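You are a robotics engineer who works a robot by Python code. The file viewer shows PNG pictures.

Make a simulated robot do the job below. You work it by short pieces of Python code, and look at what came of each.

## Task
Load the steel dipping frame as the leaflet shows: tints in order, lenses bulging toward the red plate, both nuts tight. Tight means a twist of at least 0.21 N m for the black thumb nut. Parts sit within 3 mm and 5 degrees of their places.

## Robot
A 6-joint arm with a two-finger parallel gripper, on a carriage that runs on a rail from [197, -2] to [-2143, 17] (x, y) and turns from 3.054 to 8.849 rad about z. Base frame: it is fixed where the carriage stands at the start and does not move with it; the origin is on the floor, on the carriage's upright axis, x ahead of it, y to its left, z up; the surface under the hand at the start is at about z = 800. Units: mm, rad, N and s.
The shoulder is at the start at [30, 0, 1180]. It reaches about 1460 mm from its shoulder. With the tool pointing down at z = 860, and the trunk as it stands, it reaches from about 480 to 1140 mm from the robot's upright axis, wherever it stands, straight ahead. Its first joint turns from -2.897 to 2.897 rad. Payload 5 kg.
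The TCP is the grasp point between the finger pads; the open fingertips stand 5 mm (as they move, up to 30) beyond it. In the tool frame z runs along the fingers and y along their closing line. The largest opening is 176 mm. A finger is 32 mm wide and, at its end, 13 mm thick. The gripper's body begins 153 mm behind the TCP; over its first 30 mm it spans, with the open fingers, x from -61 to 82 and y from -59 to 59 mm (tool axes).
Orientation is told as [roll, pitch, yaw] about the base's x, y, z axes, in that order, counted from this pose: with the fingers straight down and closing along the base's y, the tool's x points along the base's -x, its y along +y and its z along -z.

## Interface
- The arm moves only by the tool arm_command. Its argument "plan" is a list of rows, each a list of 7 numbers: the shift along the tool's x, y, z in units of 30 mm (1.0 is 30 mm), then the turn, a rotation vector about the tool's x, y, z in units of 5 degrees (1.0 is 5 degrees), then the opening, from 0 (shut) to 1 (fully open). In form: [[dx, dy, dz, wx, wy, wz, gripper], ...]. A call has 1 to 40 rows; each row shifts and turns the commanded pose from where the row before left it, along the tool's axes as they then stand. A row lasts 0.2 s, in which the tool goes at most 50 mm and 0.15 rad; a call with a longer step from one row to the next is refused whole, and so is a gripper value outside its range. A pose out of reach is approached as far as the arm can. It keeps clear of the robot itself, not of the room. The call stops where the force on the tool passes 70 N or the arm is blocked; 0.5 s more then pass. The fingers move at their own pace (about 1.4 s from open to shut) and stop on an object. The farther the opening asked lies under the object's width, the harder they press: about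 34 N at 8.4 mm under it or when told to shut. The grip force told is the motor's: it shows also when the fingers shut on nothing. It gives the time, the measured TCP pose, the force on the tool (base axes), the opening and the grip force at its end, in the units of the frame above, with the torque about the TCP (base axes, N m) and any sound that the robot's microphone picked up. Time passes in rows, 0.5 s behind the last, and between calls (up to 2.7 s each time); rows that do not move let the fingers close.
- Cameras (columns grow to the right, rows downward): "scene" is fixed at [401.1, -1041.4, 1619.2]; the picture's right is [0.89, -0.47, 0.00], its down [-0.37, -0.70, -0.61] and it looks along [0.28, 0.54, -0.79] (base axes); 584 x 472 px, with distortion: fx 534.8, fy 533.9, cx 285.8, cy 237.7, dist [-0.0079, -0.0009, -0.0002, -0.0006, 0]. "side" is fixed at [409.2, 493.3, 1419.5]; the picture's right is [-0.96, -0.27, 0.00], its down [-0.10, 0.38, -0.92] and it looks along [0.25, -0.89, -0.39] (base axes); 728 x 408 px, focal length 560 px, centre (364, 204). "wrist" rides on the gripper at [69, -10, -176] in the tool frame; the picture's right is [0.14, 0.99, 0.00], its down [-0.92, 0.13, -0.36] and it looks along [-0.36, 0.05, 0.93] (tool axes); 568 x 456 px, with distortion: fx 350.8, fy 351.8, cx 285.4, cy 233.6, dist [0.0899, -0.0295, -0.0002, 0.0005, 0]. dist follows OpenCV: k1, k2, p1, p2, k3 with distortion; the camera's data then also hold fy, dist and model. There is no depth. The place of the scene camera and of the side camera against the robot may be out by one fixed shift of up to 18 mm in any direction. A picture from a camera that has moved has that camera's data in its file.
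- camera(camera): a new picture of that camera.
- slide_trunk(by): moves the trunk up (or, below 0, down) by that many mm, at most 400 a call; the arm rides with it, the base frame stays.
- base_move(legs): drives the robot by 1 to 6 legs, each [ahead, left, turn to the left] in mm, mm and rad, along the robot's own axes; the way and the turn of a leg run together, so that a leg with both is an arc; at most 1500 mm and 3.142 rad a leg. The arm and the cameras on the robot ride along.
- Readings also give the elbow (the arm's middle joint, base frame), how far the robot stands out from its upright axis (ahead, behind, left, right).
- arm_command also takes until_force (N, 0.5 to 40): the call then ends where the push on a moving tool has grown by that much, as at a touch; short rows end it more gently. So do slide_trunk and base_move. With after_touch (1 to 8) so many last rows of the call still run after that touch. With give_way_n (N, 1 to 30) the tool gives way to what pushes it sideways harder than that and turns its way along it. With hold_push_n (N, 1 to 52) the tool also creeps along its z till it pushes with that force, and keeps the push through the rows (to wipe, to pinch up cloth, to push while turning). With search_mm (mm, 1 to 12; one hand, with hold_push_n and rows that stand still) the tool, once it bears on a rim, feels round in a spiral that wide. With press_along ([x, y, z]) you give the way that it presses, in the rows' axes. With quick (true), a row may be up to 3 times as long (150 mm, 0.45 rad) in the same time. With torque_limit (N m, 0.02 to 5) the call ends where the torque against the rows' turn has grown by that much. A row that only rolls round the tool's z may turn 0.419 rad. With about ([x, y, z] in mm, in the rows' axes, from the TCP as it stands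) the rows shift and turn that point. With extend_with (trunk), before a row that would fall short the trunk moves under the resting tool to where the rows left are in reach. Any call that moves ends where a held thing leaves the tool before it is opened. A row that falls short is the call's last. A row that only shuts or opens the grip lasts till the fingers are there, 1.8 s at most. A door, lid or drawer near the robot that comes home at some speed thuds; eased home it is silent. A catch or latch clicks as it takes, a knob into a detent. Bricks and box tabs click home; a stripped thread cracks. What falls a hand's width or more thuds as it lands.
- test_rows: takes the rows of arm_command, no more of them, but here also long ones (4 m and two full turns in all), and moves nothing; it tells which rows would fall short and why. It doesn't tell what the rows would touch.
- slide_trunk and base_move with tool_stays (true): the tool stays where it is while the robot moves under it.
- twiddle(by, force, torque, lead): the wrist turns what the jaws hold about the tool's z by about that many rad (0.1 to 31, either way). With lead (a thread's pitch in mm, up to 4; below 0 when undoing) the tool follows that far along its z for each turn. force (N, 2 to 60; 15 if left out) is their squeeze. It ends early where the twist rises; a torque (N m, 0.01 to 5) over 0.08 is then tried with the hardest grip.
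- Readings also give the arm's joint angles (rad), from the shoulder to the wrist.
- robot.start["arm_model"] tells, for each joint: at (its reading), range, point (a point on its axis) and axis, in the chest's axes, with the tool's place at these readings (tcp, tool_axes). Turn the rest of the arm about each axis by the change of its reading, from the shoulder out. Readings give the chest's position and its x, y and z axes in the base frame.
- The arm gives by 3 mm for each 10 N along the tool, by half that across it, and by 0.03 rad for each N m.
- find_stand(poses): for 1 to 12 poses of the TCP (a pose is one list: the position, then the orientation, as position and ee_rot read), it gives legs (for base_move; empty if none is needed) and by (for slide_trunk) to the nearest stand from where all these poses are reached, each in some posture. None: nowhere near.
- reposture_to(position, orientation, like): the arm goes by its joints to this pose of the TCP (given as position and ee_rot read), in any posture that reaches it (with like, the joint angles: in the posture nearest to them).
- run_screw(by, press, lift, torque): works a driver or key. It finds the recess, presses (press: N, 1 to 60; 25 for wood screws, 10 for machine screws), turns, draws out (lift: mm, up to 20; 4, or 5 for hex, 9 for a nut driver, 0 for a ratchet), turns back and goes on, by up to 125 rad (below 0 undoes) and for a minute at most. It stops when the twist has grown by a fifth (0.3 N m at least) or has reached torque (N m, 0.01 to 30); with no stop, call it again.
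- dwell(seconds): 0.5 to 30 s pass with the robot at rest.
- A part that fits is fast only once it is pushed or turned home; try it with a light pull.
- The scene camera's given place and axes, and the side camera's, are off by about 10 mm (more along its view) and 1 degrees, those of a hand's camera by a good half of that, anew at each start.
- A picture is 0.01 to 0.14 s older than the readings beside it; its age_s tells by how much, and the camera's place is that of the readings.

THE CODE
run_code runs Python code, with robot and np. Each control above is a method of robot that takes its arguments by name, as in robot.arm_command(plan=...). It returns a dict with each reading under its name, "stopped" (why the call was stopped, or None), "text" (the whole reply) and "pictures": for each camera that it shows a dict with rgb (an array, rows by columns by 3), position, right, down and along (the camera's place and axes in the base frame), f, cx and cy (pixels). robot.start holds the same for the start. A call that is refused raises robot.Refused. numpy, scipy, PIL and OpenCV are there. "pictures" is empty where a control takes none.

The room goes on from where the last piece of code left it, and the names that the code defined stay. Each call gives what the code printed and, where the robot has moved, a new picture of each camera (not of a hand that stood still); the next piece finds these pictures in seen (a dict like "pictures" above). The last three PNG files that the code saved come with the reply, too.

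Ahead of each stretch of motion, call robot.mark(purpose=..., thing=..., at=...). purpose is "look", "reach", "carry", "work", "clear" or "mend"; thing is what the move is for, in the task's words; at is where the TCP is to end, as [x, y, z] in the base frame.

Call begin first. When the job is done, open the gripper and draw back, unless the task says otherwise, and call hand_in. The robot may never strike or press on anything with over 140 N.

Request:
begin()

```text
The code runs in /workdir/runs/start0.
time: 0.0
position: [569.3, -278.5, 1113.1]
ee_rot: [0.001, 0.001, 0.0]
contact_force: [0.7, 0.2, -0.1]
moment: [0.01, -0.01, 0.05]
opening: 176.0
grip_force: 0.0
joint angles: [0.476, 0.353, 0.0, 2.08, 0.0, 0.707, -0.476]
elbow: [265.8, -120.6, 1773.0]
trunk travel left (down, up): [-147.0, 203.0]
robot x, y, heading: [-2.5, 1.1, 0.003]
stands out: [641.0, 2374.0, 360.0, 398.0]
chest position: [-0.2, 0.0, 1180.3]
chest axes: [[1.0, 0.0, 0.0], [0.0, 1.0, 0.0], [0.0, 0.0, 1.0]]
at 0 s; pictures: scene, wrist, side
```

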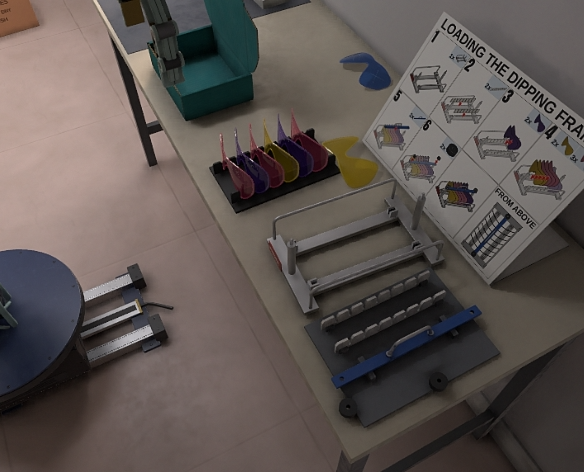

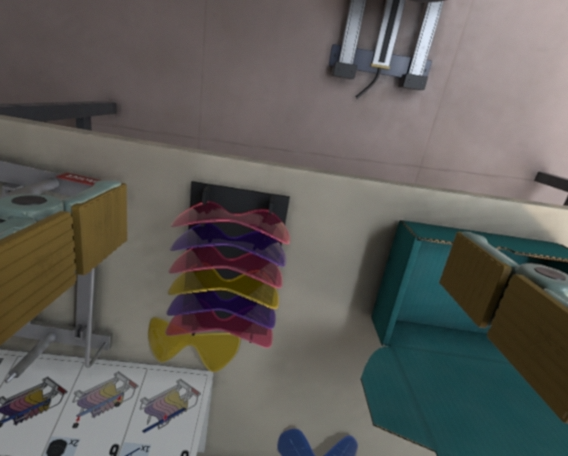

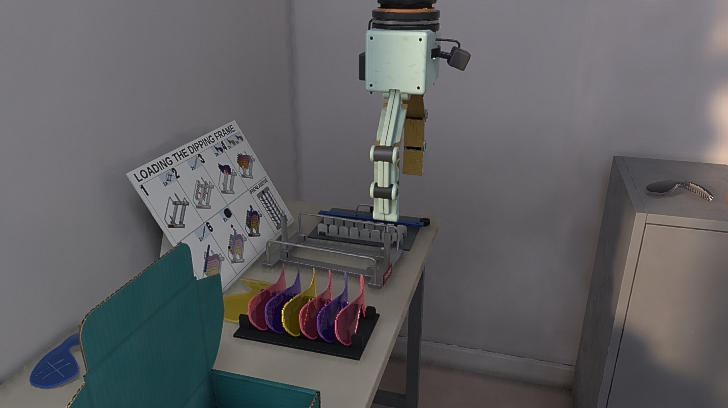

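```python
from PIL import Image
import cv2
print(robot.start.keys())
print(robot.start['arm_model'])
for k,v in robot.start['pictures'].items():
    print(k,{a:b for a,b in v.items() if a!='rgb'})
def crop(img,box,s,name):
    im=Image.fromarray(np.asarray(img).astype(np.uint8)).crop(box)
    im=im.resize((int(im.width*s),int(im.height*s)),Image.LANCZOS); im.save(name)
P=robot.start['pictures']
crop(P['scene']['rgb'],(360,0,584,290),5,'a.png')
crop(P['scene']['rgb'],(250,170,510,440),5,'b.png')
crop(P['side']['rgb'],(110,110,450,370),4,'c.png')
```

```text
dict_keys(['stopped', 'text', 'time', 'position', 'ee_rot', 'contact_force', 'moment', 'opening', 'grip_force', 'joint angles', 'elbow', 'trunk travel left (down, up)', 'robot x, y, heading', 'stands out', 'chest position', 'chest axes', 'pictures', 'arm_model'])
{'at': [0.47595, 0.35308, 0.0, 2.08131, 0.0, 0.70721, -0.47578], 'range': [[-2.86234, 2.86234], [-1.46608, 2.05949], [0.0, 0.0], [0.03491, 2.56563], [-2.86234, 2.86234], [-2.00713, 2.00713], [-3.00197, 3.00197]], 'point': [[30.0, 0.0, -178.0], [30.0, 0.0, 0.0], [89.9, -30.9, 182.9], [267.2, -122.3, 594.0], [384.6, -182.7, 508.8], [569.3, -277.9, 265.6], [569.3, -277.9, 195.6]], 'axis': [[0.0, 0.0, -1.0], [0.4581, 0.8889, 0.0], [0.0, 0.0, 0.0], [0.4581, 0.8889, 0.0], [0.5775, -0.2976, -0.7602], [0.4581, 0.8889, 0.0], [0.0, 0.0, -1.0]], 'slides': [False, False, False, False, False, False, False], 'tcp': [569.3, -278.0, -67.4], 'tool_axes': [[-1.0, 0.0, 0.0], [0.0, 1.0, 0.0], [0.0, 0.0, -1.0]]}
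scene {'position': array([  401.1, -1041.4,  1619.2]), 'right': array([ 0.8853, -0.465 ,  0.    ]), 'down': array([-0.3679, -0.7004, -0.6116]), 'along': array([ 0.2844,  0.5415, -0.7912]), 'f': 534.8, 'cx': 285.8, 'cy': 237.7, 'fy': 533.9, 'dist': array([-0.0079, -0.0009, -0.0002, -0.0006,  0.    ]), 'model': 'radial', 'age_s': 0.055}
wrist {'position': array([ 501.1, -287.1, 1287.7]), 'right': array([-1.380e-01,  9.904e-01, -5.000e-04]), 'down': array([0.9234, 0.1288, 0.3616]), 'along': array([ 0.3582,  0.0494, -0.9323]), 'f': 350.8, 'cx': 285.4, 'cy': 233.6, 'fy': 351.8, 'dist': array([ 0.0899, -0.0295, -0.0002,  0.0005,  0.    ]), 'model': 'radial', 'age_s': 0.026}
side {'position': array([ 409.2,  493.3, 1419.5]), 'right': array([-0.9636, -0.2673,  0.    ]), 'down': array([-0.1042,  0.3756, -0.9209]), 'along': array([ 0.2461, -0.8874, -0.3898]), 'f': 560.5, 'cx': 364.0, 'cy': 204.0, 'age_s': 0.047}
at 0 s; pictures: a.png, b.png, c.png
```

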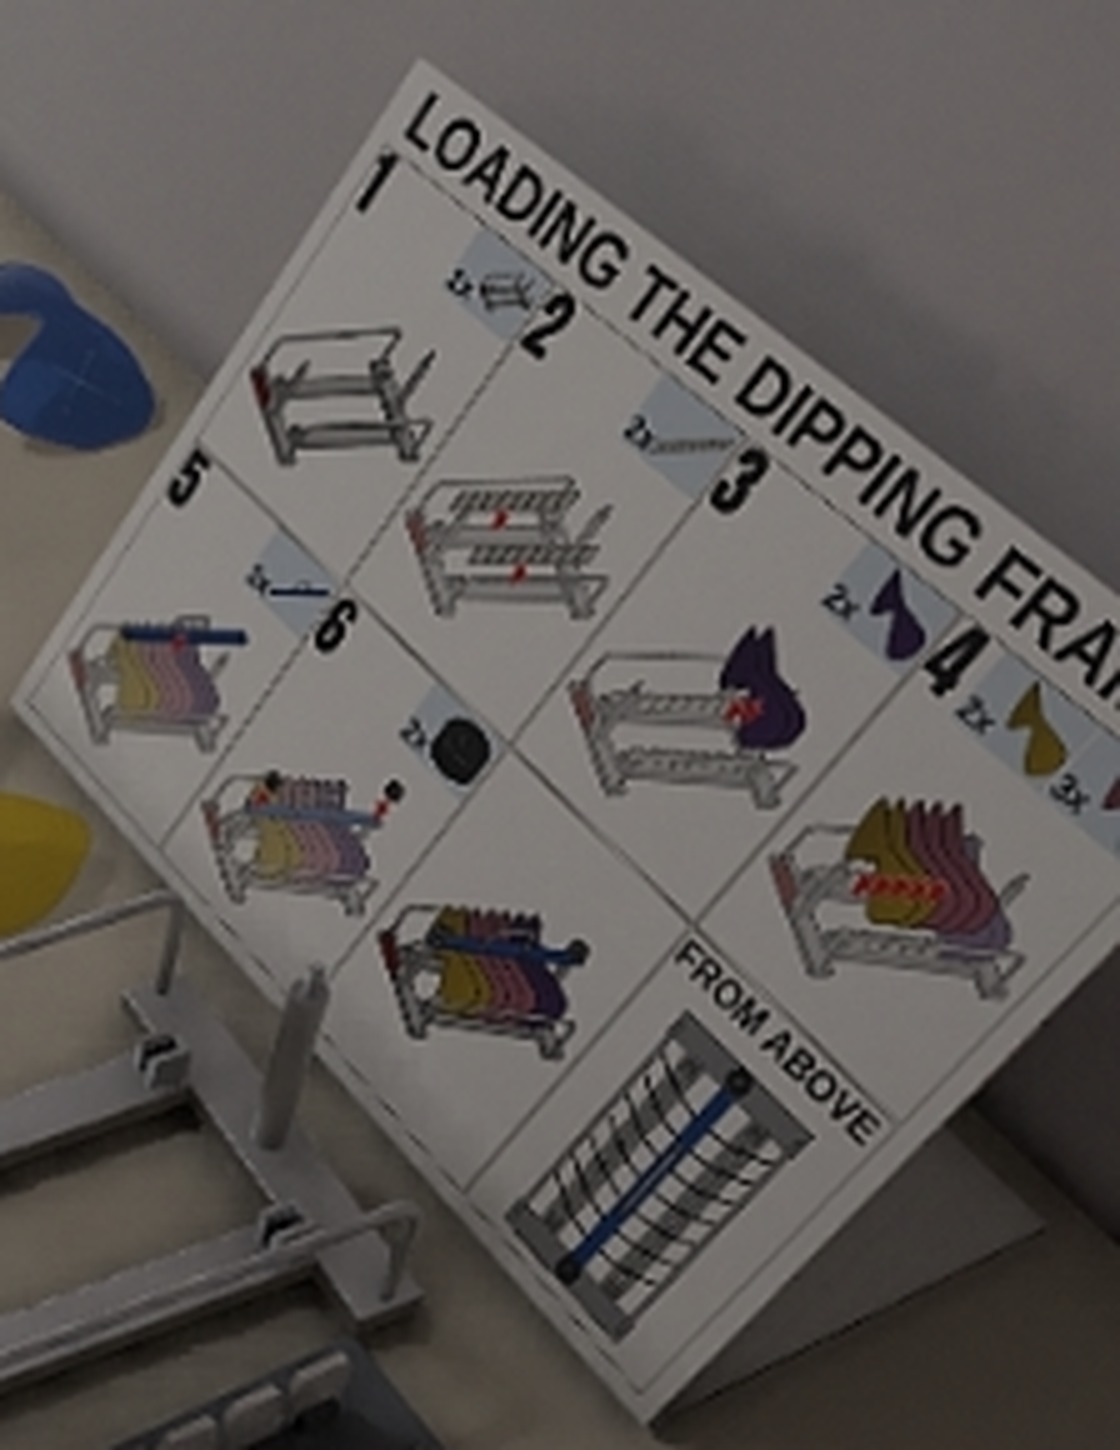

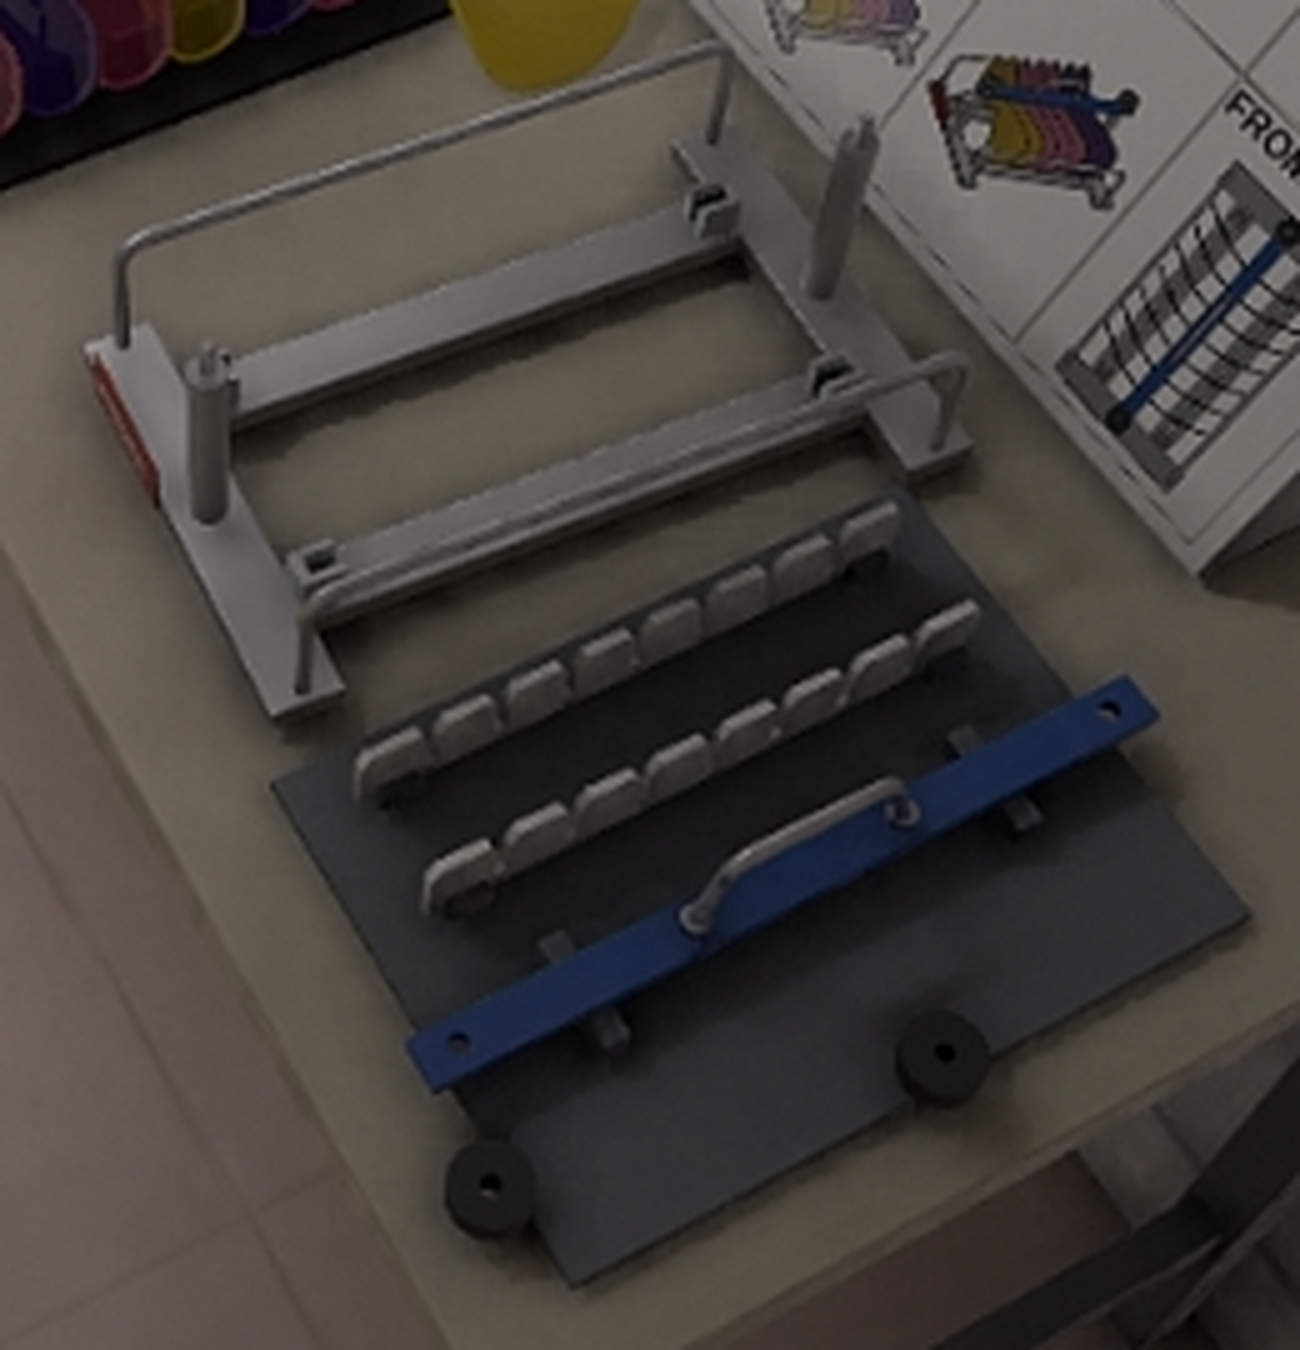

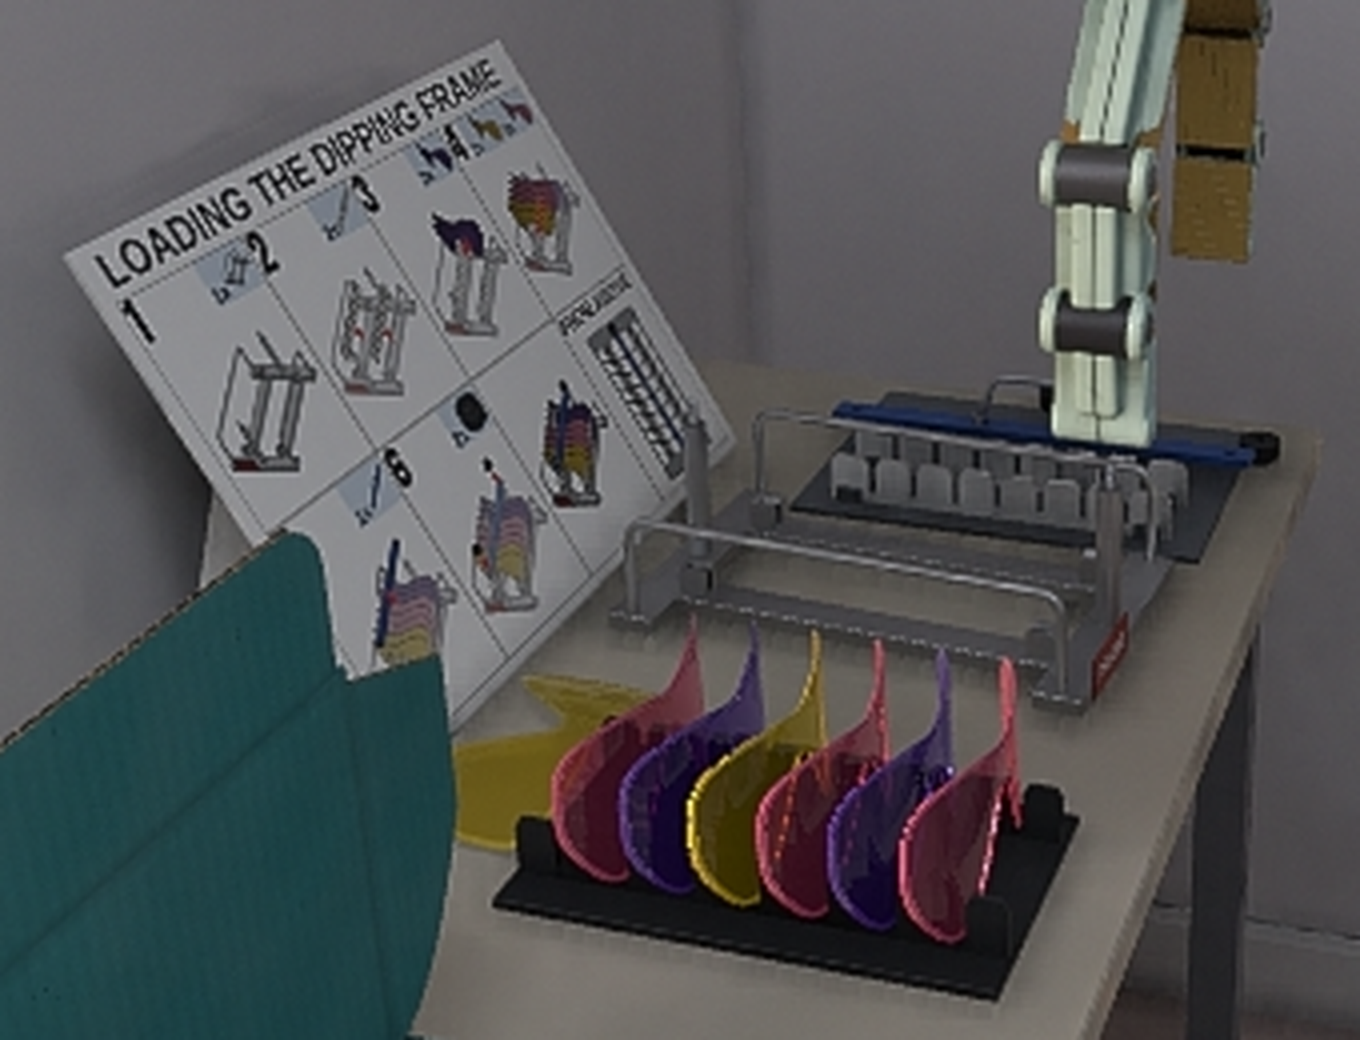

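```python
def snap(cam,n=6):
    acc=None
    for i in range(n):
        r=robot.camera(camera=cam)
        p=r['pictures'][cam]
        a=np.asarray(p['rgb']).astype(float)
        acc=a if acc is None else acc+a
    p=dict(p); p['rgb']=acc/n
    return p
S0=snap('scene',12); D0=snap('side',12); W0=snap('wrist',12)
def crop(img,box,s,name,gain=1.0,gamma=1.0,grid=None):
    a=np.asarray(img).astype(float)
    a=np.clip(255*(np.clip(a*gain/255,0,1))**gamma,0,255).astype(np.uint8)
    im=Image.fromarray(a).crop(box)
    im=im.resize((int(im.width*s),int(im.height*s)),Image.BICUBIC)
    if grid:
        from PIL import ImageDraw
        d=ImageDraw.Draw(im)
        for x in range((box[0]//grid+1)*grid,box[2],grid):
            X=(x-box[0]+0.5)*s; d.line([(X,0),(X,8)],fill=(0,255,0)); d.text((X+2,8),str(x),fill=(0,255,0))
            for y in range((box[1]//grid+1)*grid,box[3],grid):
                Y=(y-box[1]+0.5)*s; d.ellipse([X-1,Y-1,X+1,Y+1],fill=(0,255,0))
        for y in range((box[1]//grid+1)*grid,box[3],grid):
            Y=(y-box[1]+0.5)*s; d.line([(0,Y),(8,Y)],fill=(0,255,0)); d.text((10,Y-4),str(y),fill=(0,255,0))
    im.save(name)
crop(S0['rgb'],(195,95,405,225),7,'a.png',1.5,0.8,10)
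crop(W0['rgb'],(130,165,310,385),6,'b.png',1.5,0.8,10)
crop(D0['rgb'],(210,230,410,370),7,'c.png',1.5,0.8,10)
print(robot.camera(camera='scene')['text'])
```

```text
taken
at 0 s; pictures: a.png, b.png, c.png
```

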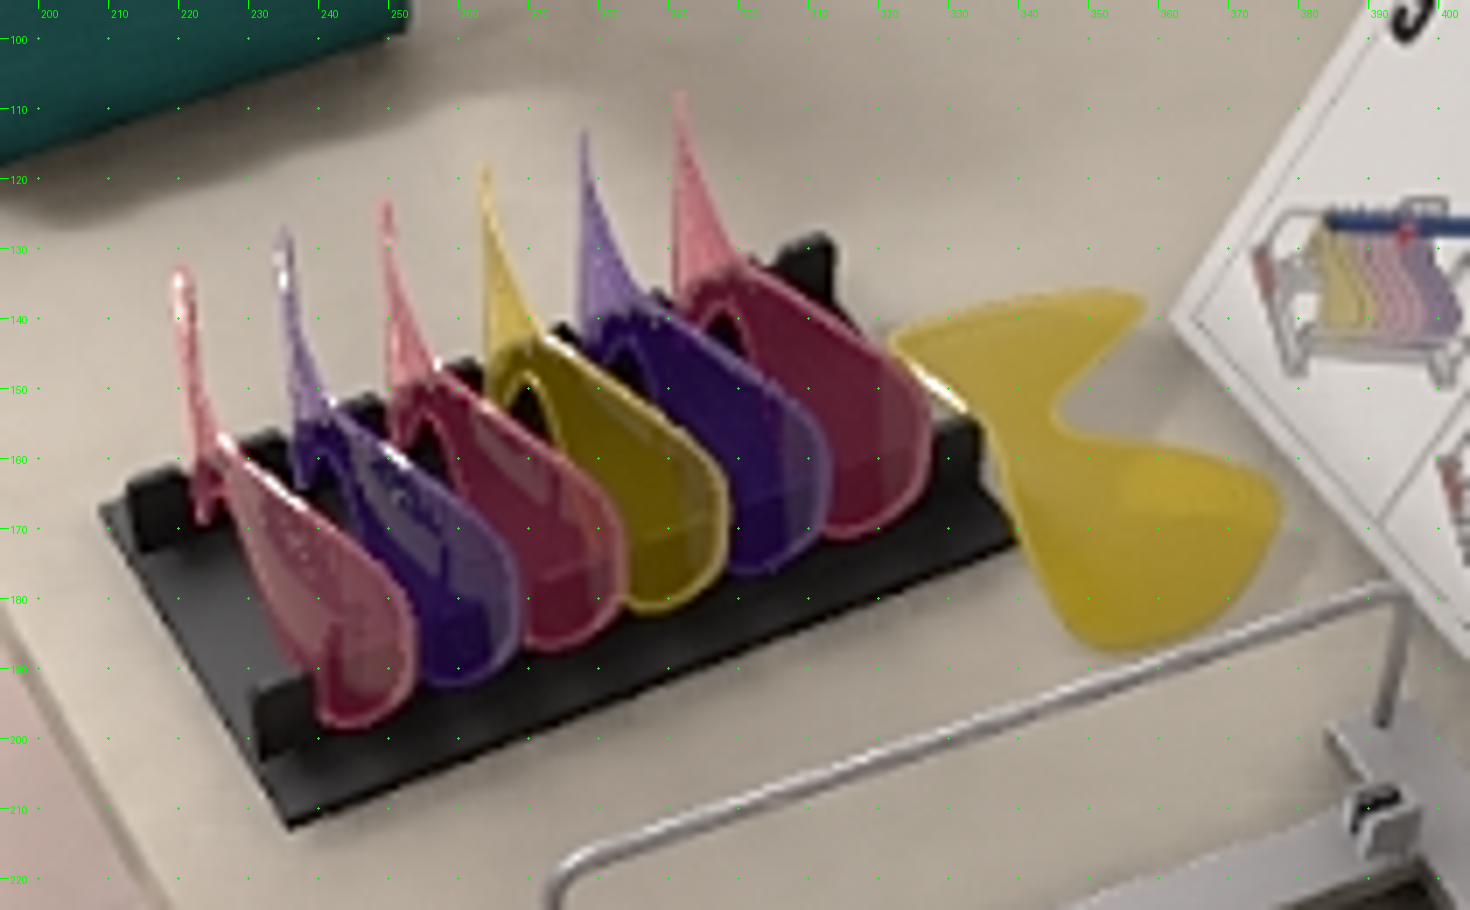

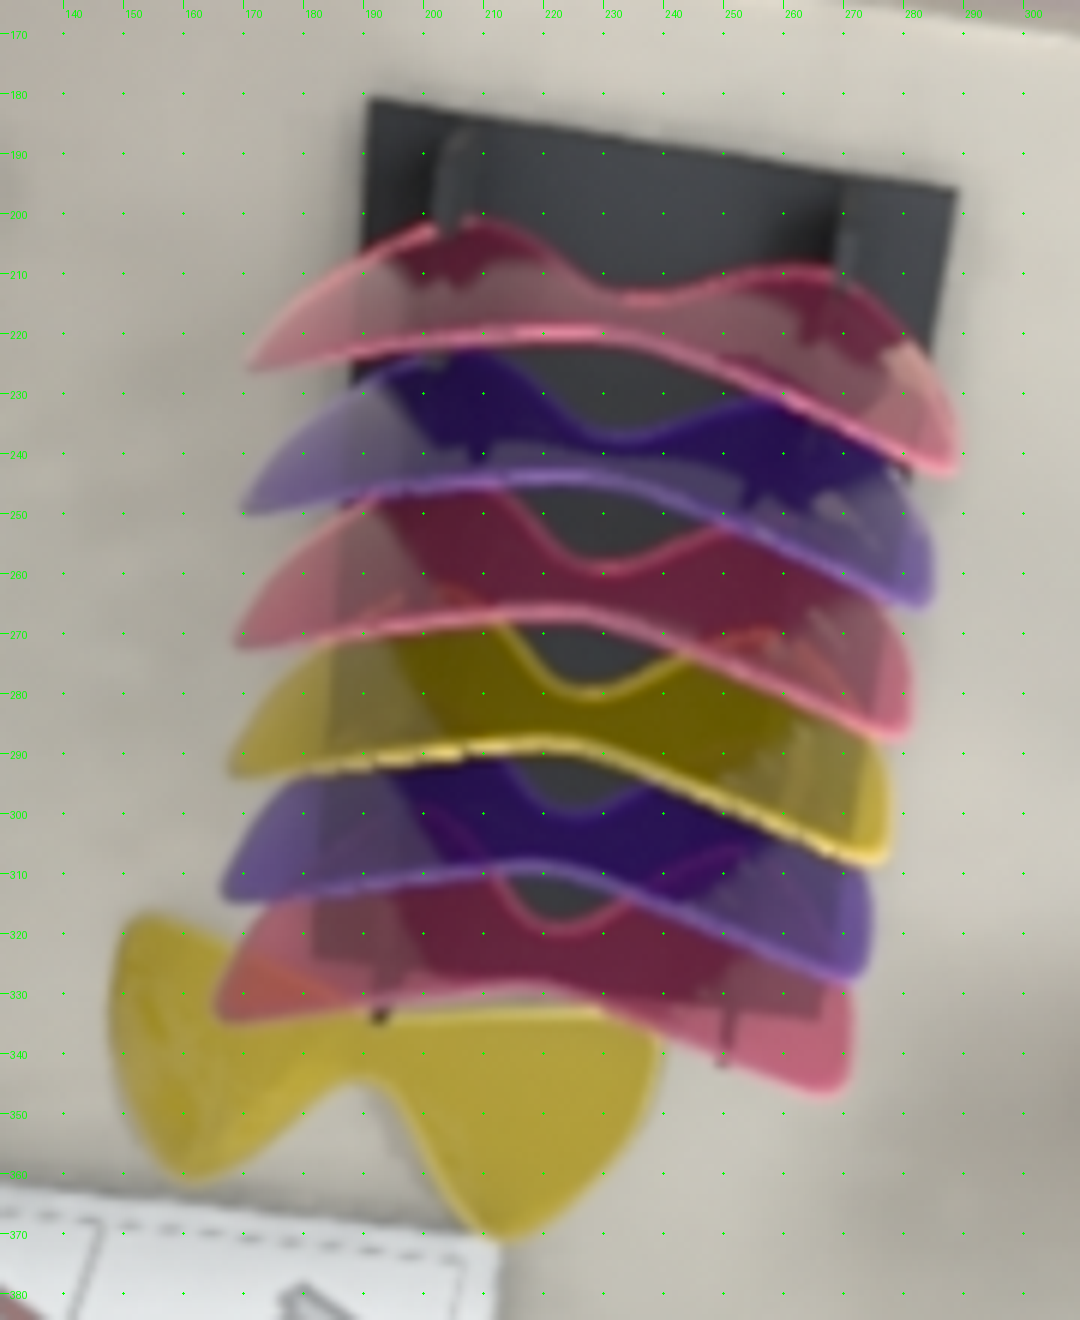

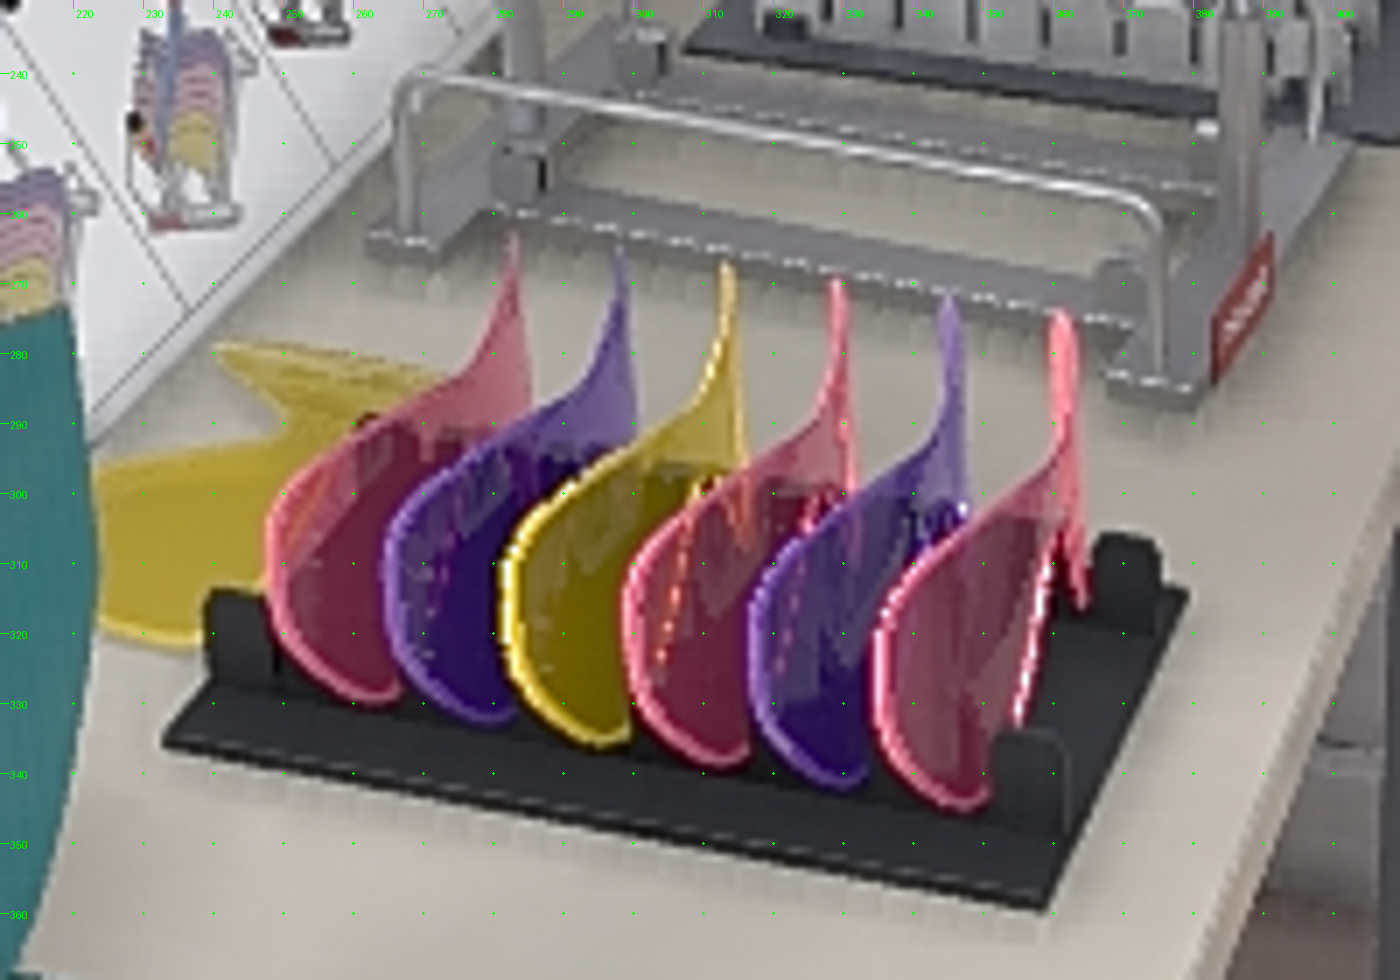

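```python
crop(S0['rgb'],(255,170,455,325),7,'a.png',1.7,0.8,10)
crop(S0['rgb'],(295,260,505,435),7,'b.png',2.0,0.8,10)
crop(D0['rgb'],(255,195,445,295),8,'c.png',1.7,0.8,10)
```

```text
at 0 s; pictures: a.png, b.png, c.png
```

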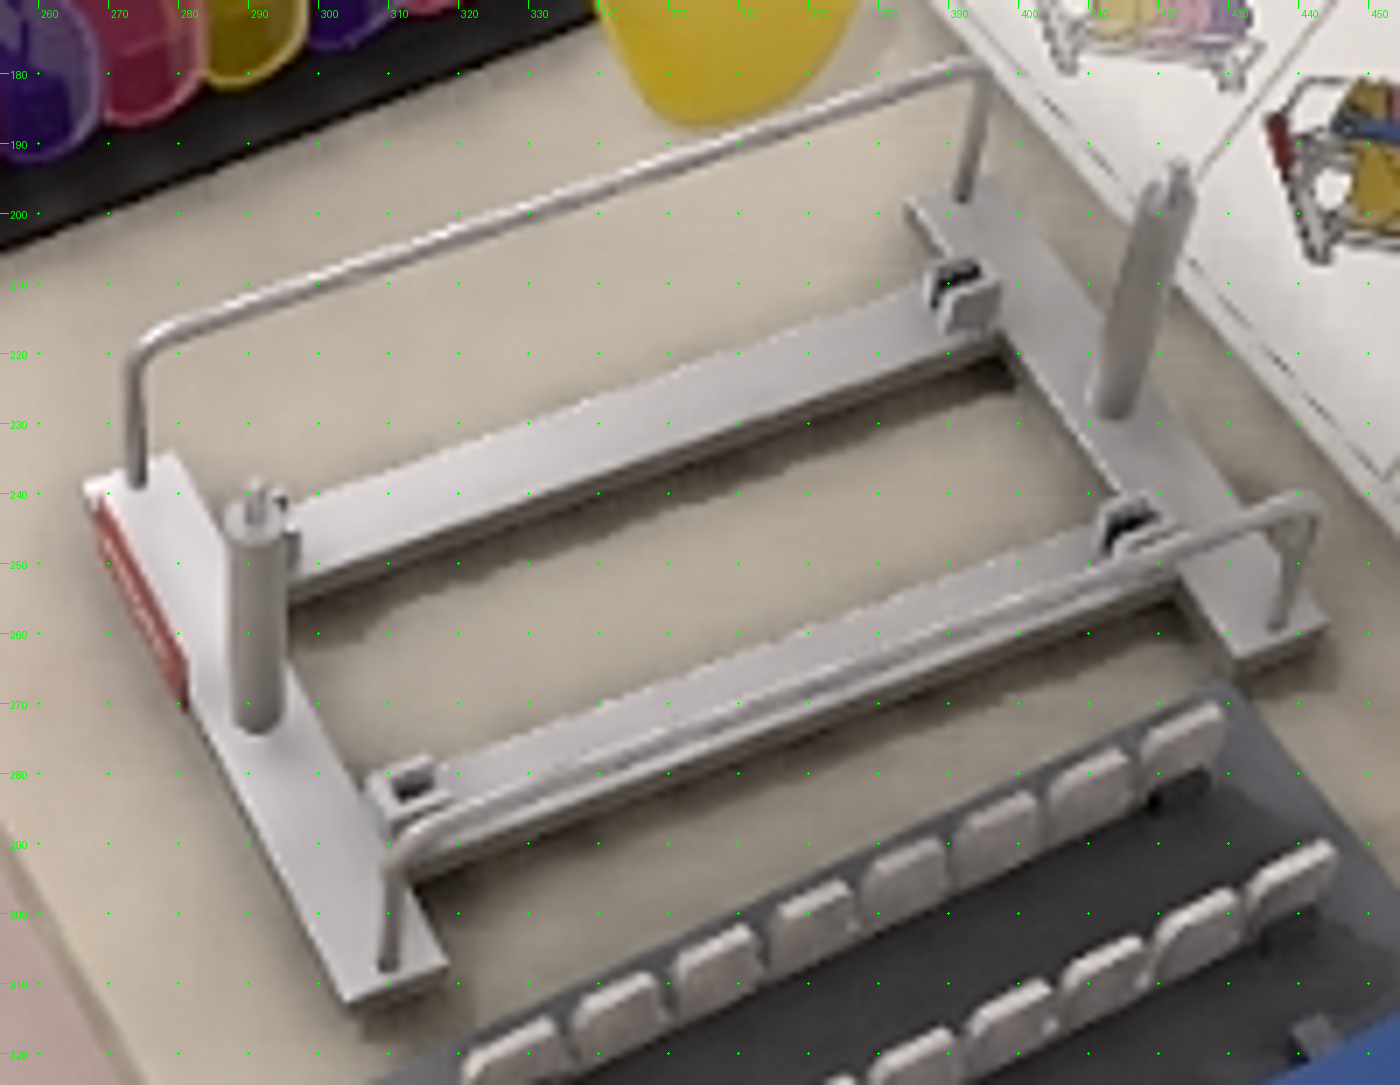

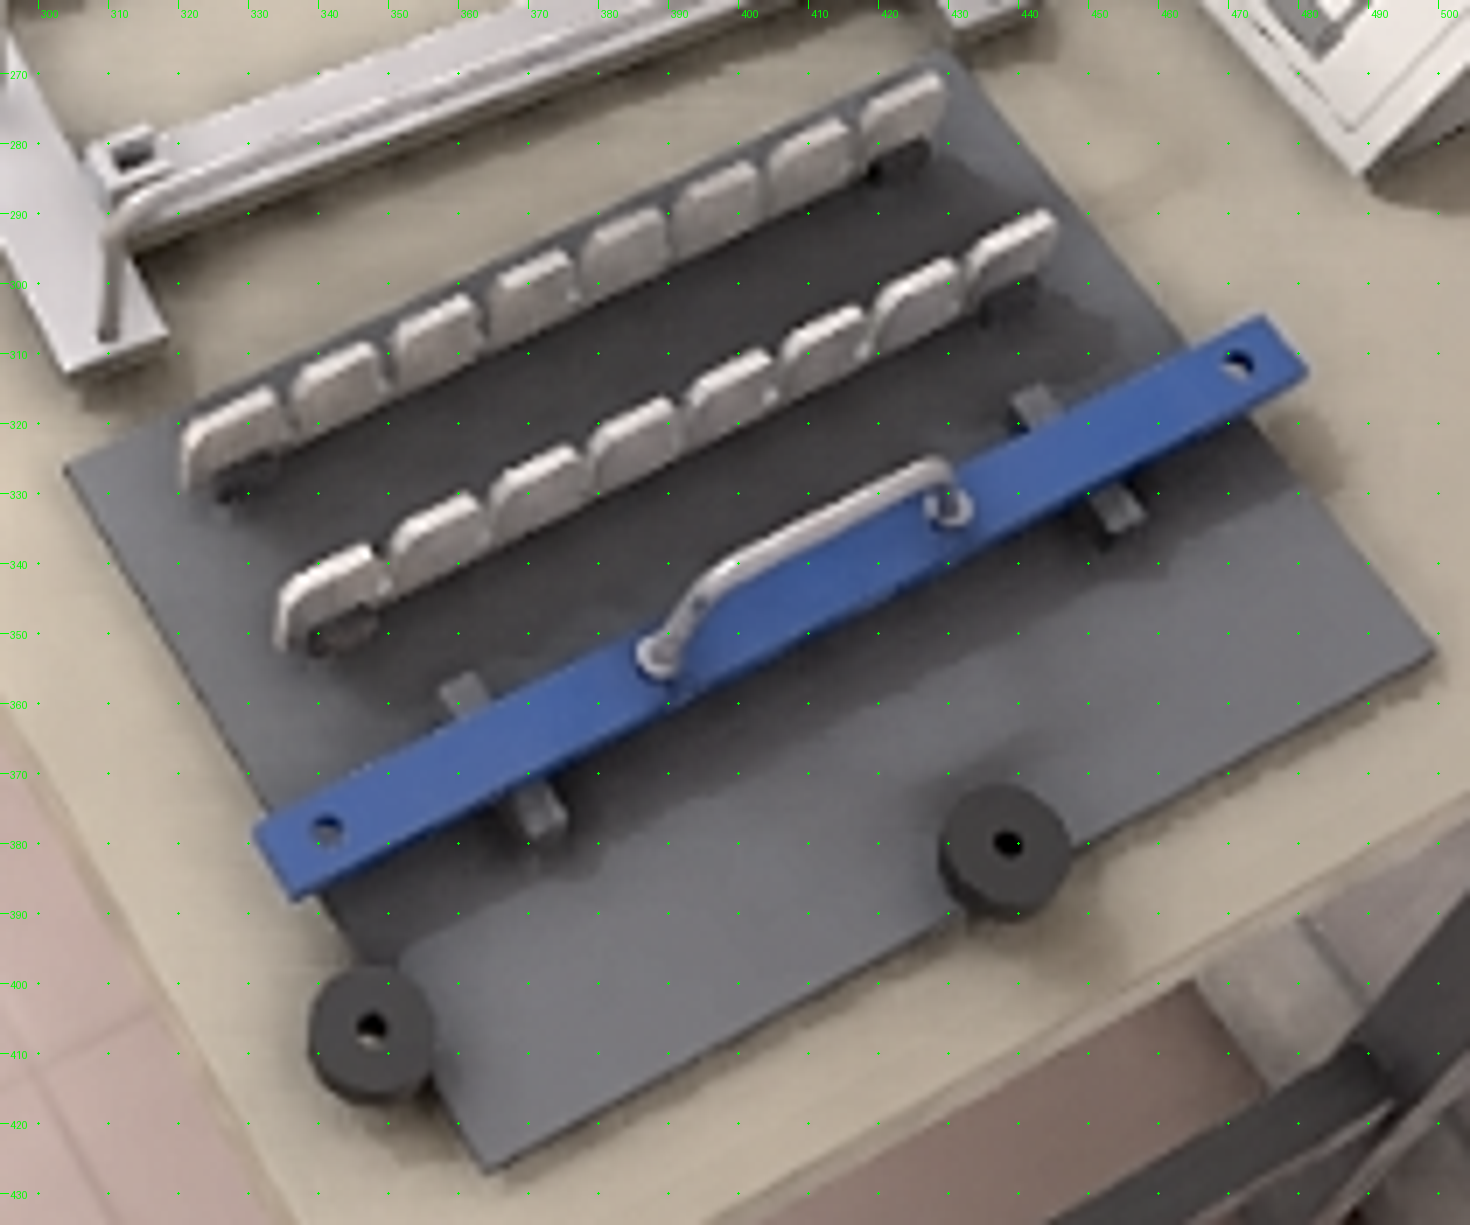

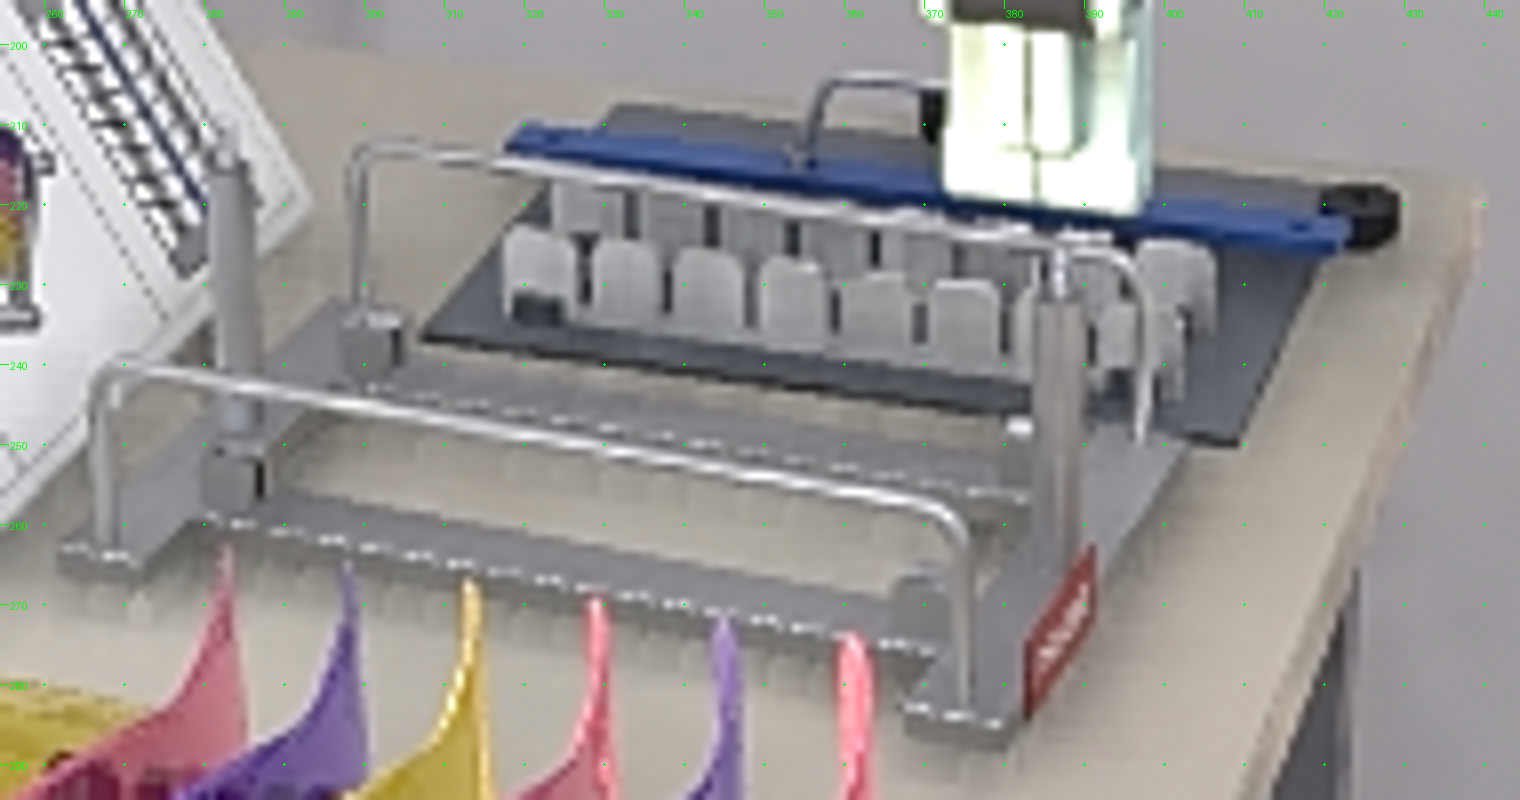

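```python
from scipy.spatial.transform import Rotation as Rot
from scipy.optimize import least_squares
np.set_printoptions(precision=2,suppress=True,linewidth=160)
def camR(p):
    M=np.array([p['right'],p['down'],p['along']],float).T
    u,s,vt=np.linalg.svd(M); return u@vt
def K(p): return np.array([[p['f'],0,p['cx']],[0,p.get('fy',p['f']),p['cy']],[0,0,1.]])
def Dd(p): return np.array(p.get('dist',np.zeros(5)),float)
def ray(p,uv):
    x=cv2.undistortPoints(np.array([[uv]],float),K(p),Dd(p))[0,0]
    d=camR(p)@np.array([x[0],x[1],1]); return np.array(p['position'],float),d/np.linalg.norm(d)
def onz(p,uv,z):
    o,d=ray(p,uv); return o+d*(z-o[2])/d[2]
def proj(p,X):
    X=np.atleast_2d(np.array(X,float)); Y=(X-np.array(p['position']))@camR(p)
    x=Y[:,0]/Y[:,2]; y=Y[:,1]/Y[:,2]; k1,k2,p1,p2,k3=Dd(p); r2=x*x+y*y
    f=1+k1*r2+k2*r2**2+k3*r2**3
    xd=x*f+2*p1*x*y+p2*(r2+2*x*x); yd=y*f+p1*(r2+2*y*y)+2*p2*x*y
    k=K(p); return np.stack([k[0,0]*xd+k[0,2],k[1,1]*yd+k[1,2]],1).squeeze()
def tri(obs):
    A=np.zeros((3,3));b=np.zeros(3)
    for p,uv in obs:
        o,d=ray(p,uv); M=np.eye(3)-np.outer(d,d); A+=M;b+=M@o
    X=np.linalg.solve(A,b)
    return X,[np.round(proj(p,X)-np.array(uv),1) for p,uv in obs]
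print('stud near top',tri([(S0,(291.3,239)),(D0,(386.8,225.5))]))
print('stud far top',tri([(S0,(423,193)),(D0,(282.3,209.5))]))
print('post near sh',tri([(S0,(291,244)),(D0,(386.8,231.5))]))
print('corner near +y',tri([(S0,(266.3,239)),(D0,(380.5,285))]))
print('corner near +y in',tri([(S0,(279,234.3)),(D0,(367.5,282.7))]))
print('corner far +y in',tri([(S0,(383.8,198.5)),(D0,(272,264))]))
print('rack c1',tri([(S0,(208.6,167.2)),(D0,(359,358)),(W0,(289.2,196))]))
print('rack c2',tri([(S0,(236,212)),(D0,(379,314)),(W0,(191,180.6))]))
print('tray c',tri([(S0,(303.6,326.5)),(D0,(409,249.5))]))
print('tray c2',tri([(S0,(429,266.5)),(D0,(307,236.3))]))
print('bar hole',tri([(S0,(341.3,378)),(D0,(417.5,223))]))
print('nut',tri([(S0,(347.7,406)),(D0,(424.3,218.8))]))
for n,uv in dict(t1=(303.6,326.5),t2=(429,266.5),t3=(499.5,352.5),t4=(364,427)).items(): print(n,onz(S0,uv,800))
crop(S0['rgb'],(455,185,545,290),12,'a.png',1.7,0.9)
crop(S0['rgb'],(430,90,584,225),9,'b.png',1.7,0.9)
crop(W0['rgb'][::-1,::-1],(340,0,568,130),6,'c.png',1.4,0.9)
```

```text
stud near top (array([ 656.92, -565.48,  911.98]), [array([-2.4,  1.8]), array([-2.1, -1. ])])
stud far top (array([ 908.56, -586.9 ,  914.06]), [array([-3.2,  3.2]), array([-2.7, -2.1])])
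post near sh (array([ 656.63, -565.13,  897.93]), [array([-2.4,  1.7]), array([-2.1, -1. ])])
corner near +y (array([ 649.26, -479.22,  816.63]), [array([-2.6,  1.8]), array([-2.6, -1.1])])
corner near +y in (array([ 676.5 , -480.38,  816.82]), [array([-2.2,  1.6]), array([-2.2, -1. ])])
corner far +y in (array([ 901.1 , -500.1 ,  819.11]), [array([-2.5,  2.4]), array([-2.5, -1.8])])
rack c1 (array([ 628.34, -255.82,  812.02]), [array([-0.6,  4.2]), array([-1.4, -4.3]), array([6. , 1.4])])
rack c2 (array([ 627.33, -393.03,  811.36]), [array([-1.5,  3.8]), array([-1.1, -3.7]), array([5.3, 2.2])])
tray c (array([ 626.11, -669.26,  805.97]), [array([-2.4,  1.6]), array([-2. , -0.7])])
tray c2 (array([ 885.47, -671.04,  808.59]), [array([-3.3,  2.9]), array([-2.6, -1.8])])
bar hole (array([ 628.59, -783.99,  823.75]), [array([-3.1,  2.1]), array([-2.2, -0.8])])
nut (array([ 616.84, -824.99,  818.29]), [array([-2.5,  1.7]), array([-1.7, -0.6])])
t1 [ 632.91 -665.77  800.  ]
t2 [ 899.9  -664.71  800.  ]
t3 [ 897.91 -860.15  800.  ]
t4 [ 631.39 -858.94  800.  ]
at 0 s; pictures: a.png, b.png, c.png
```

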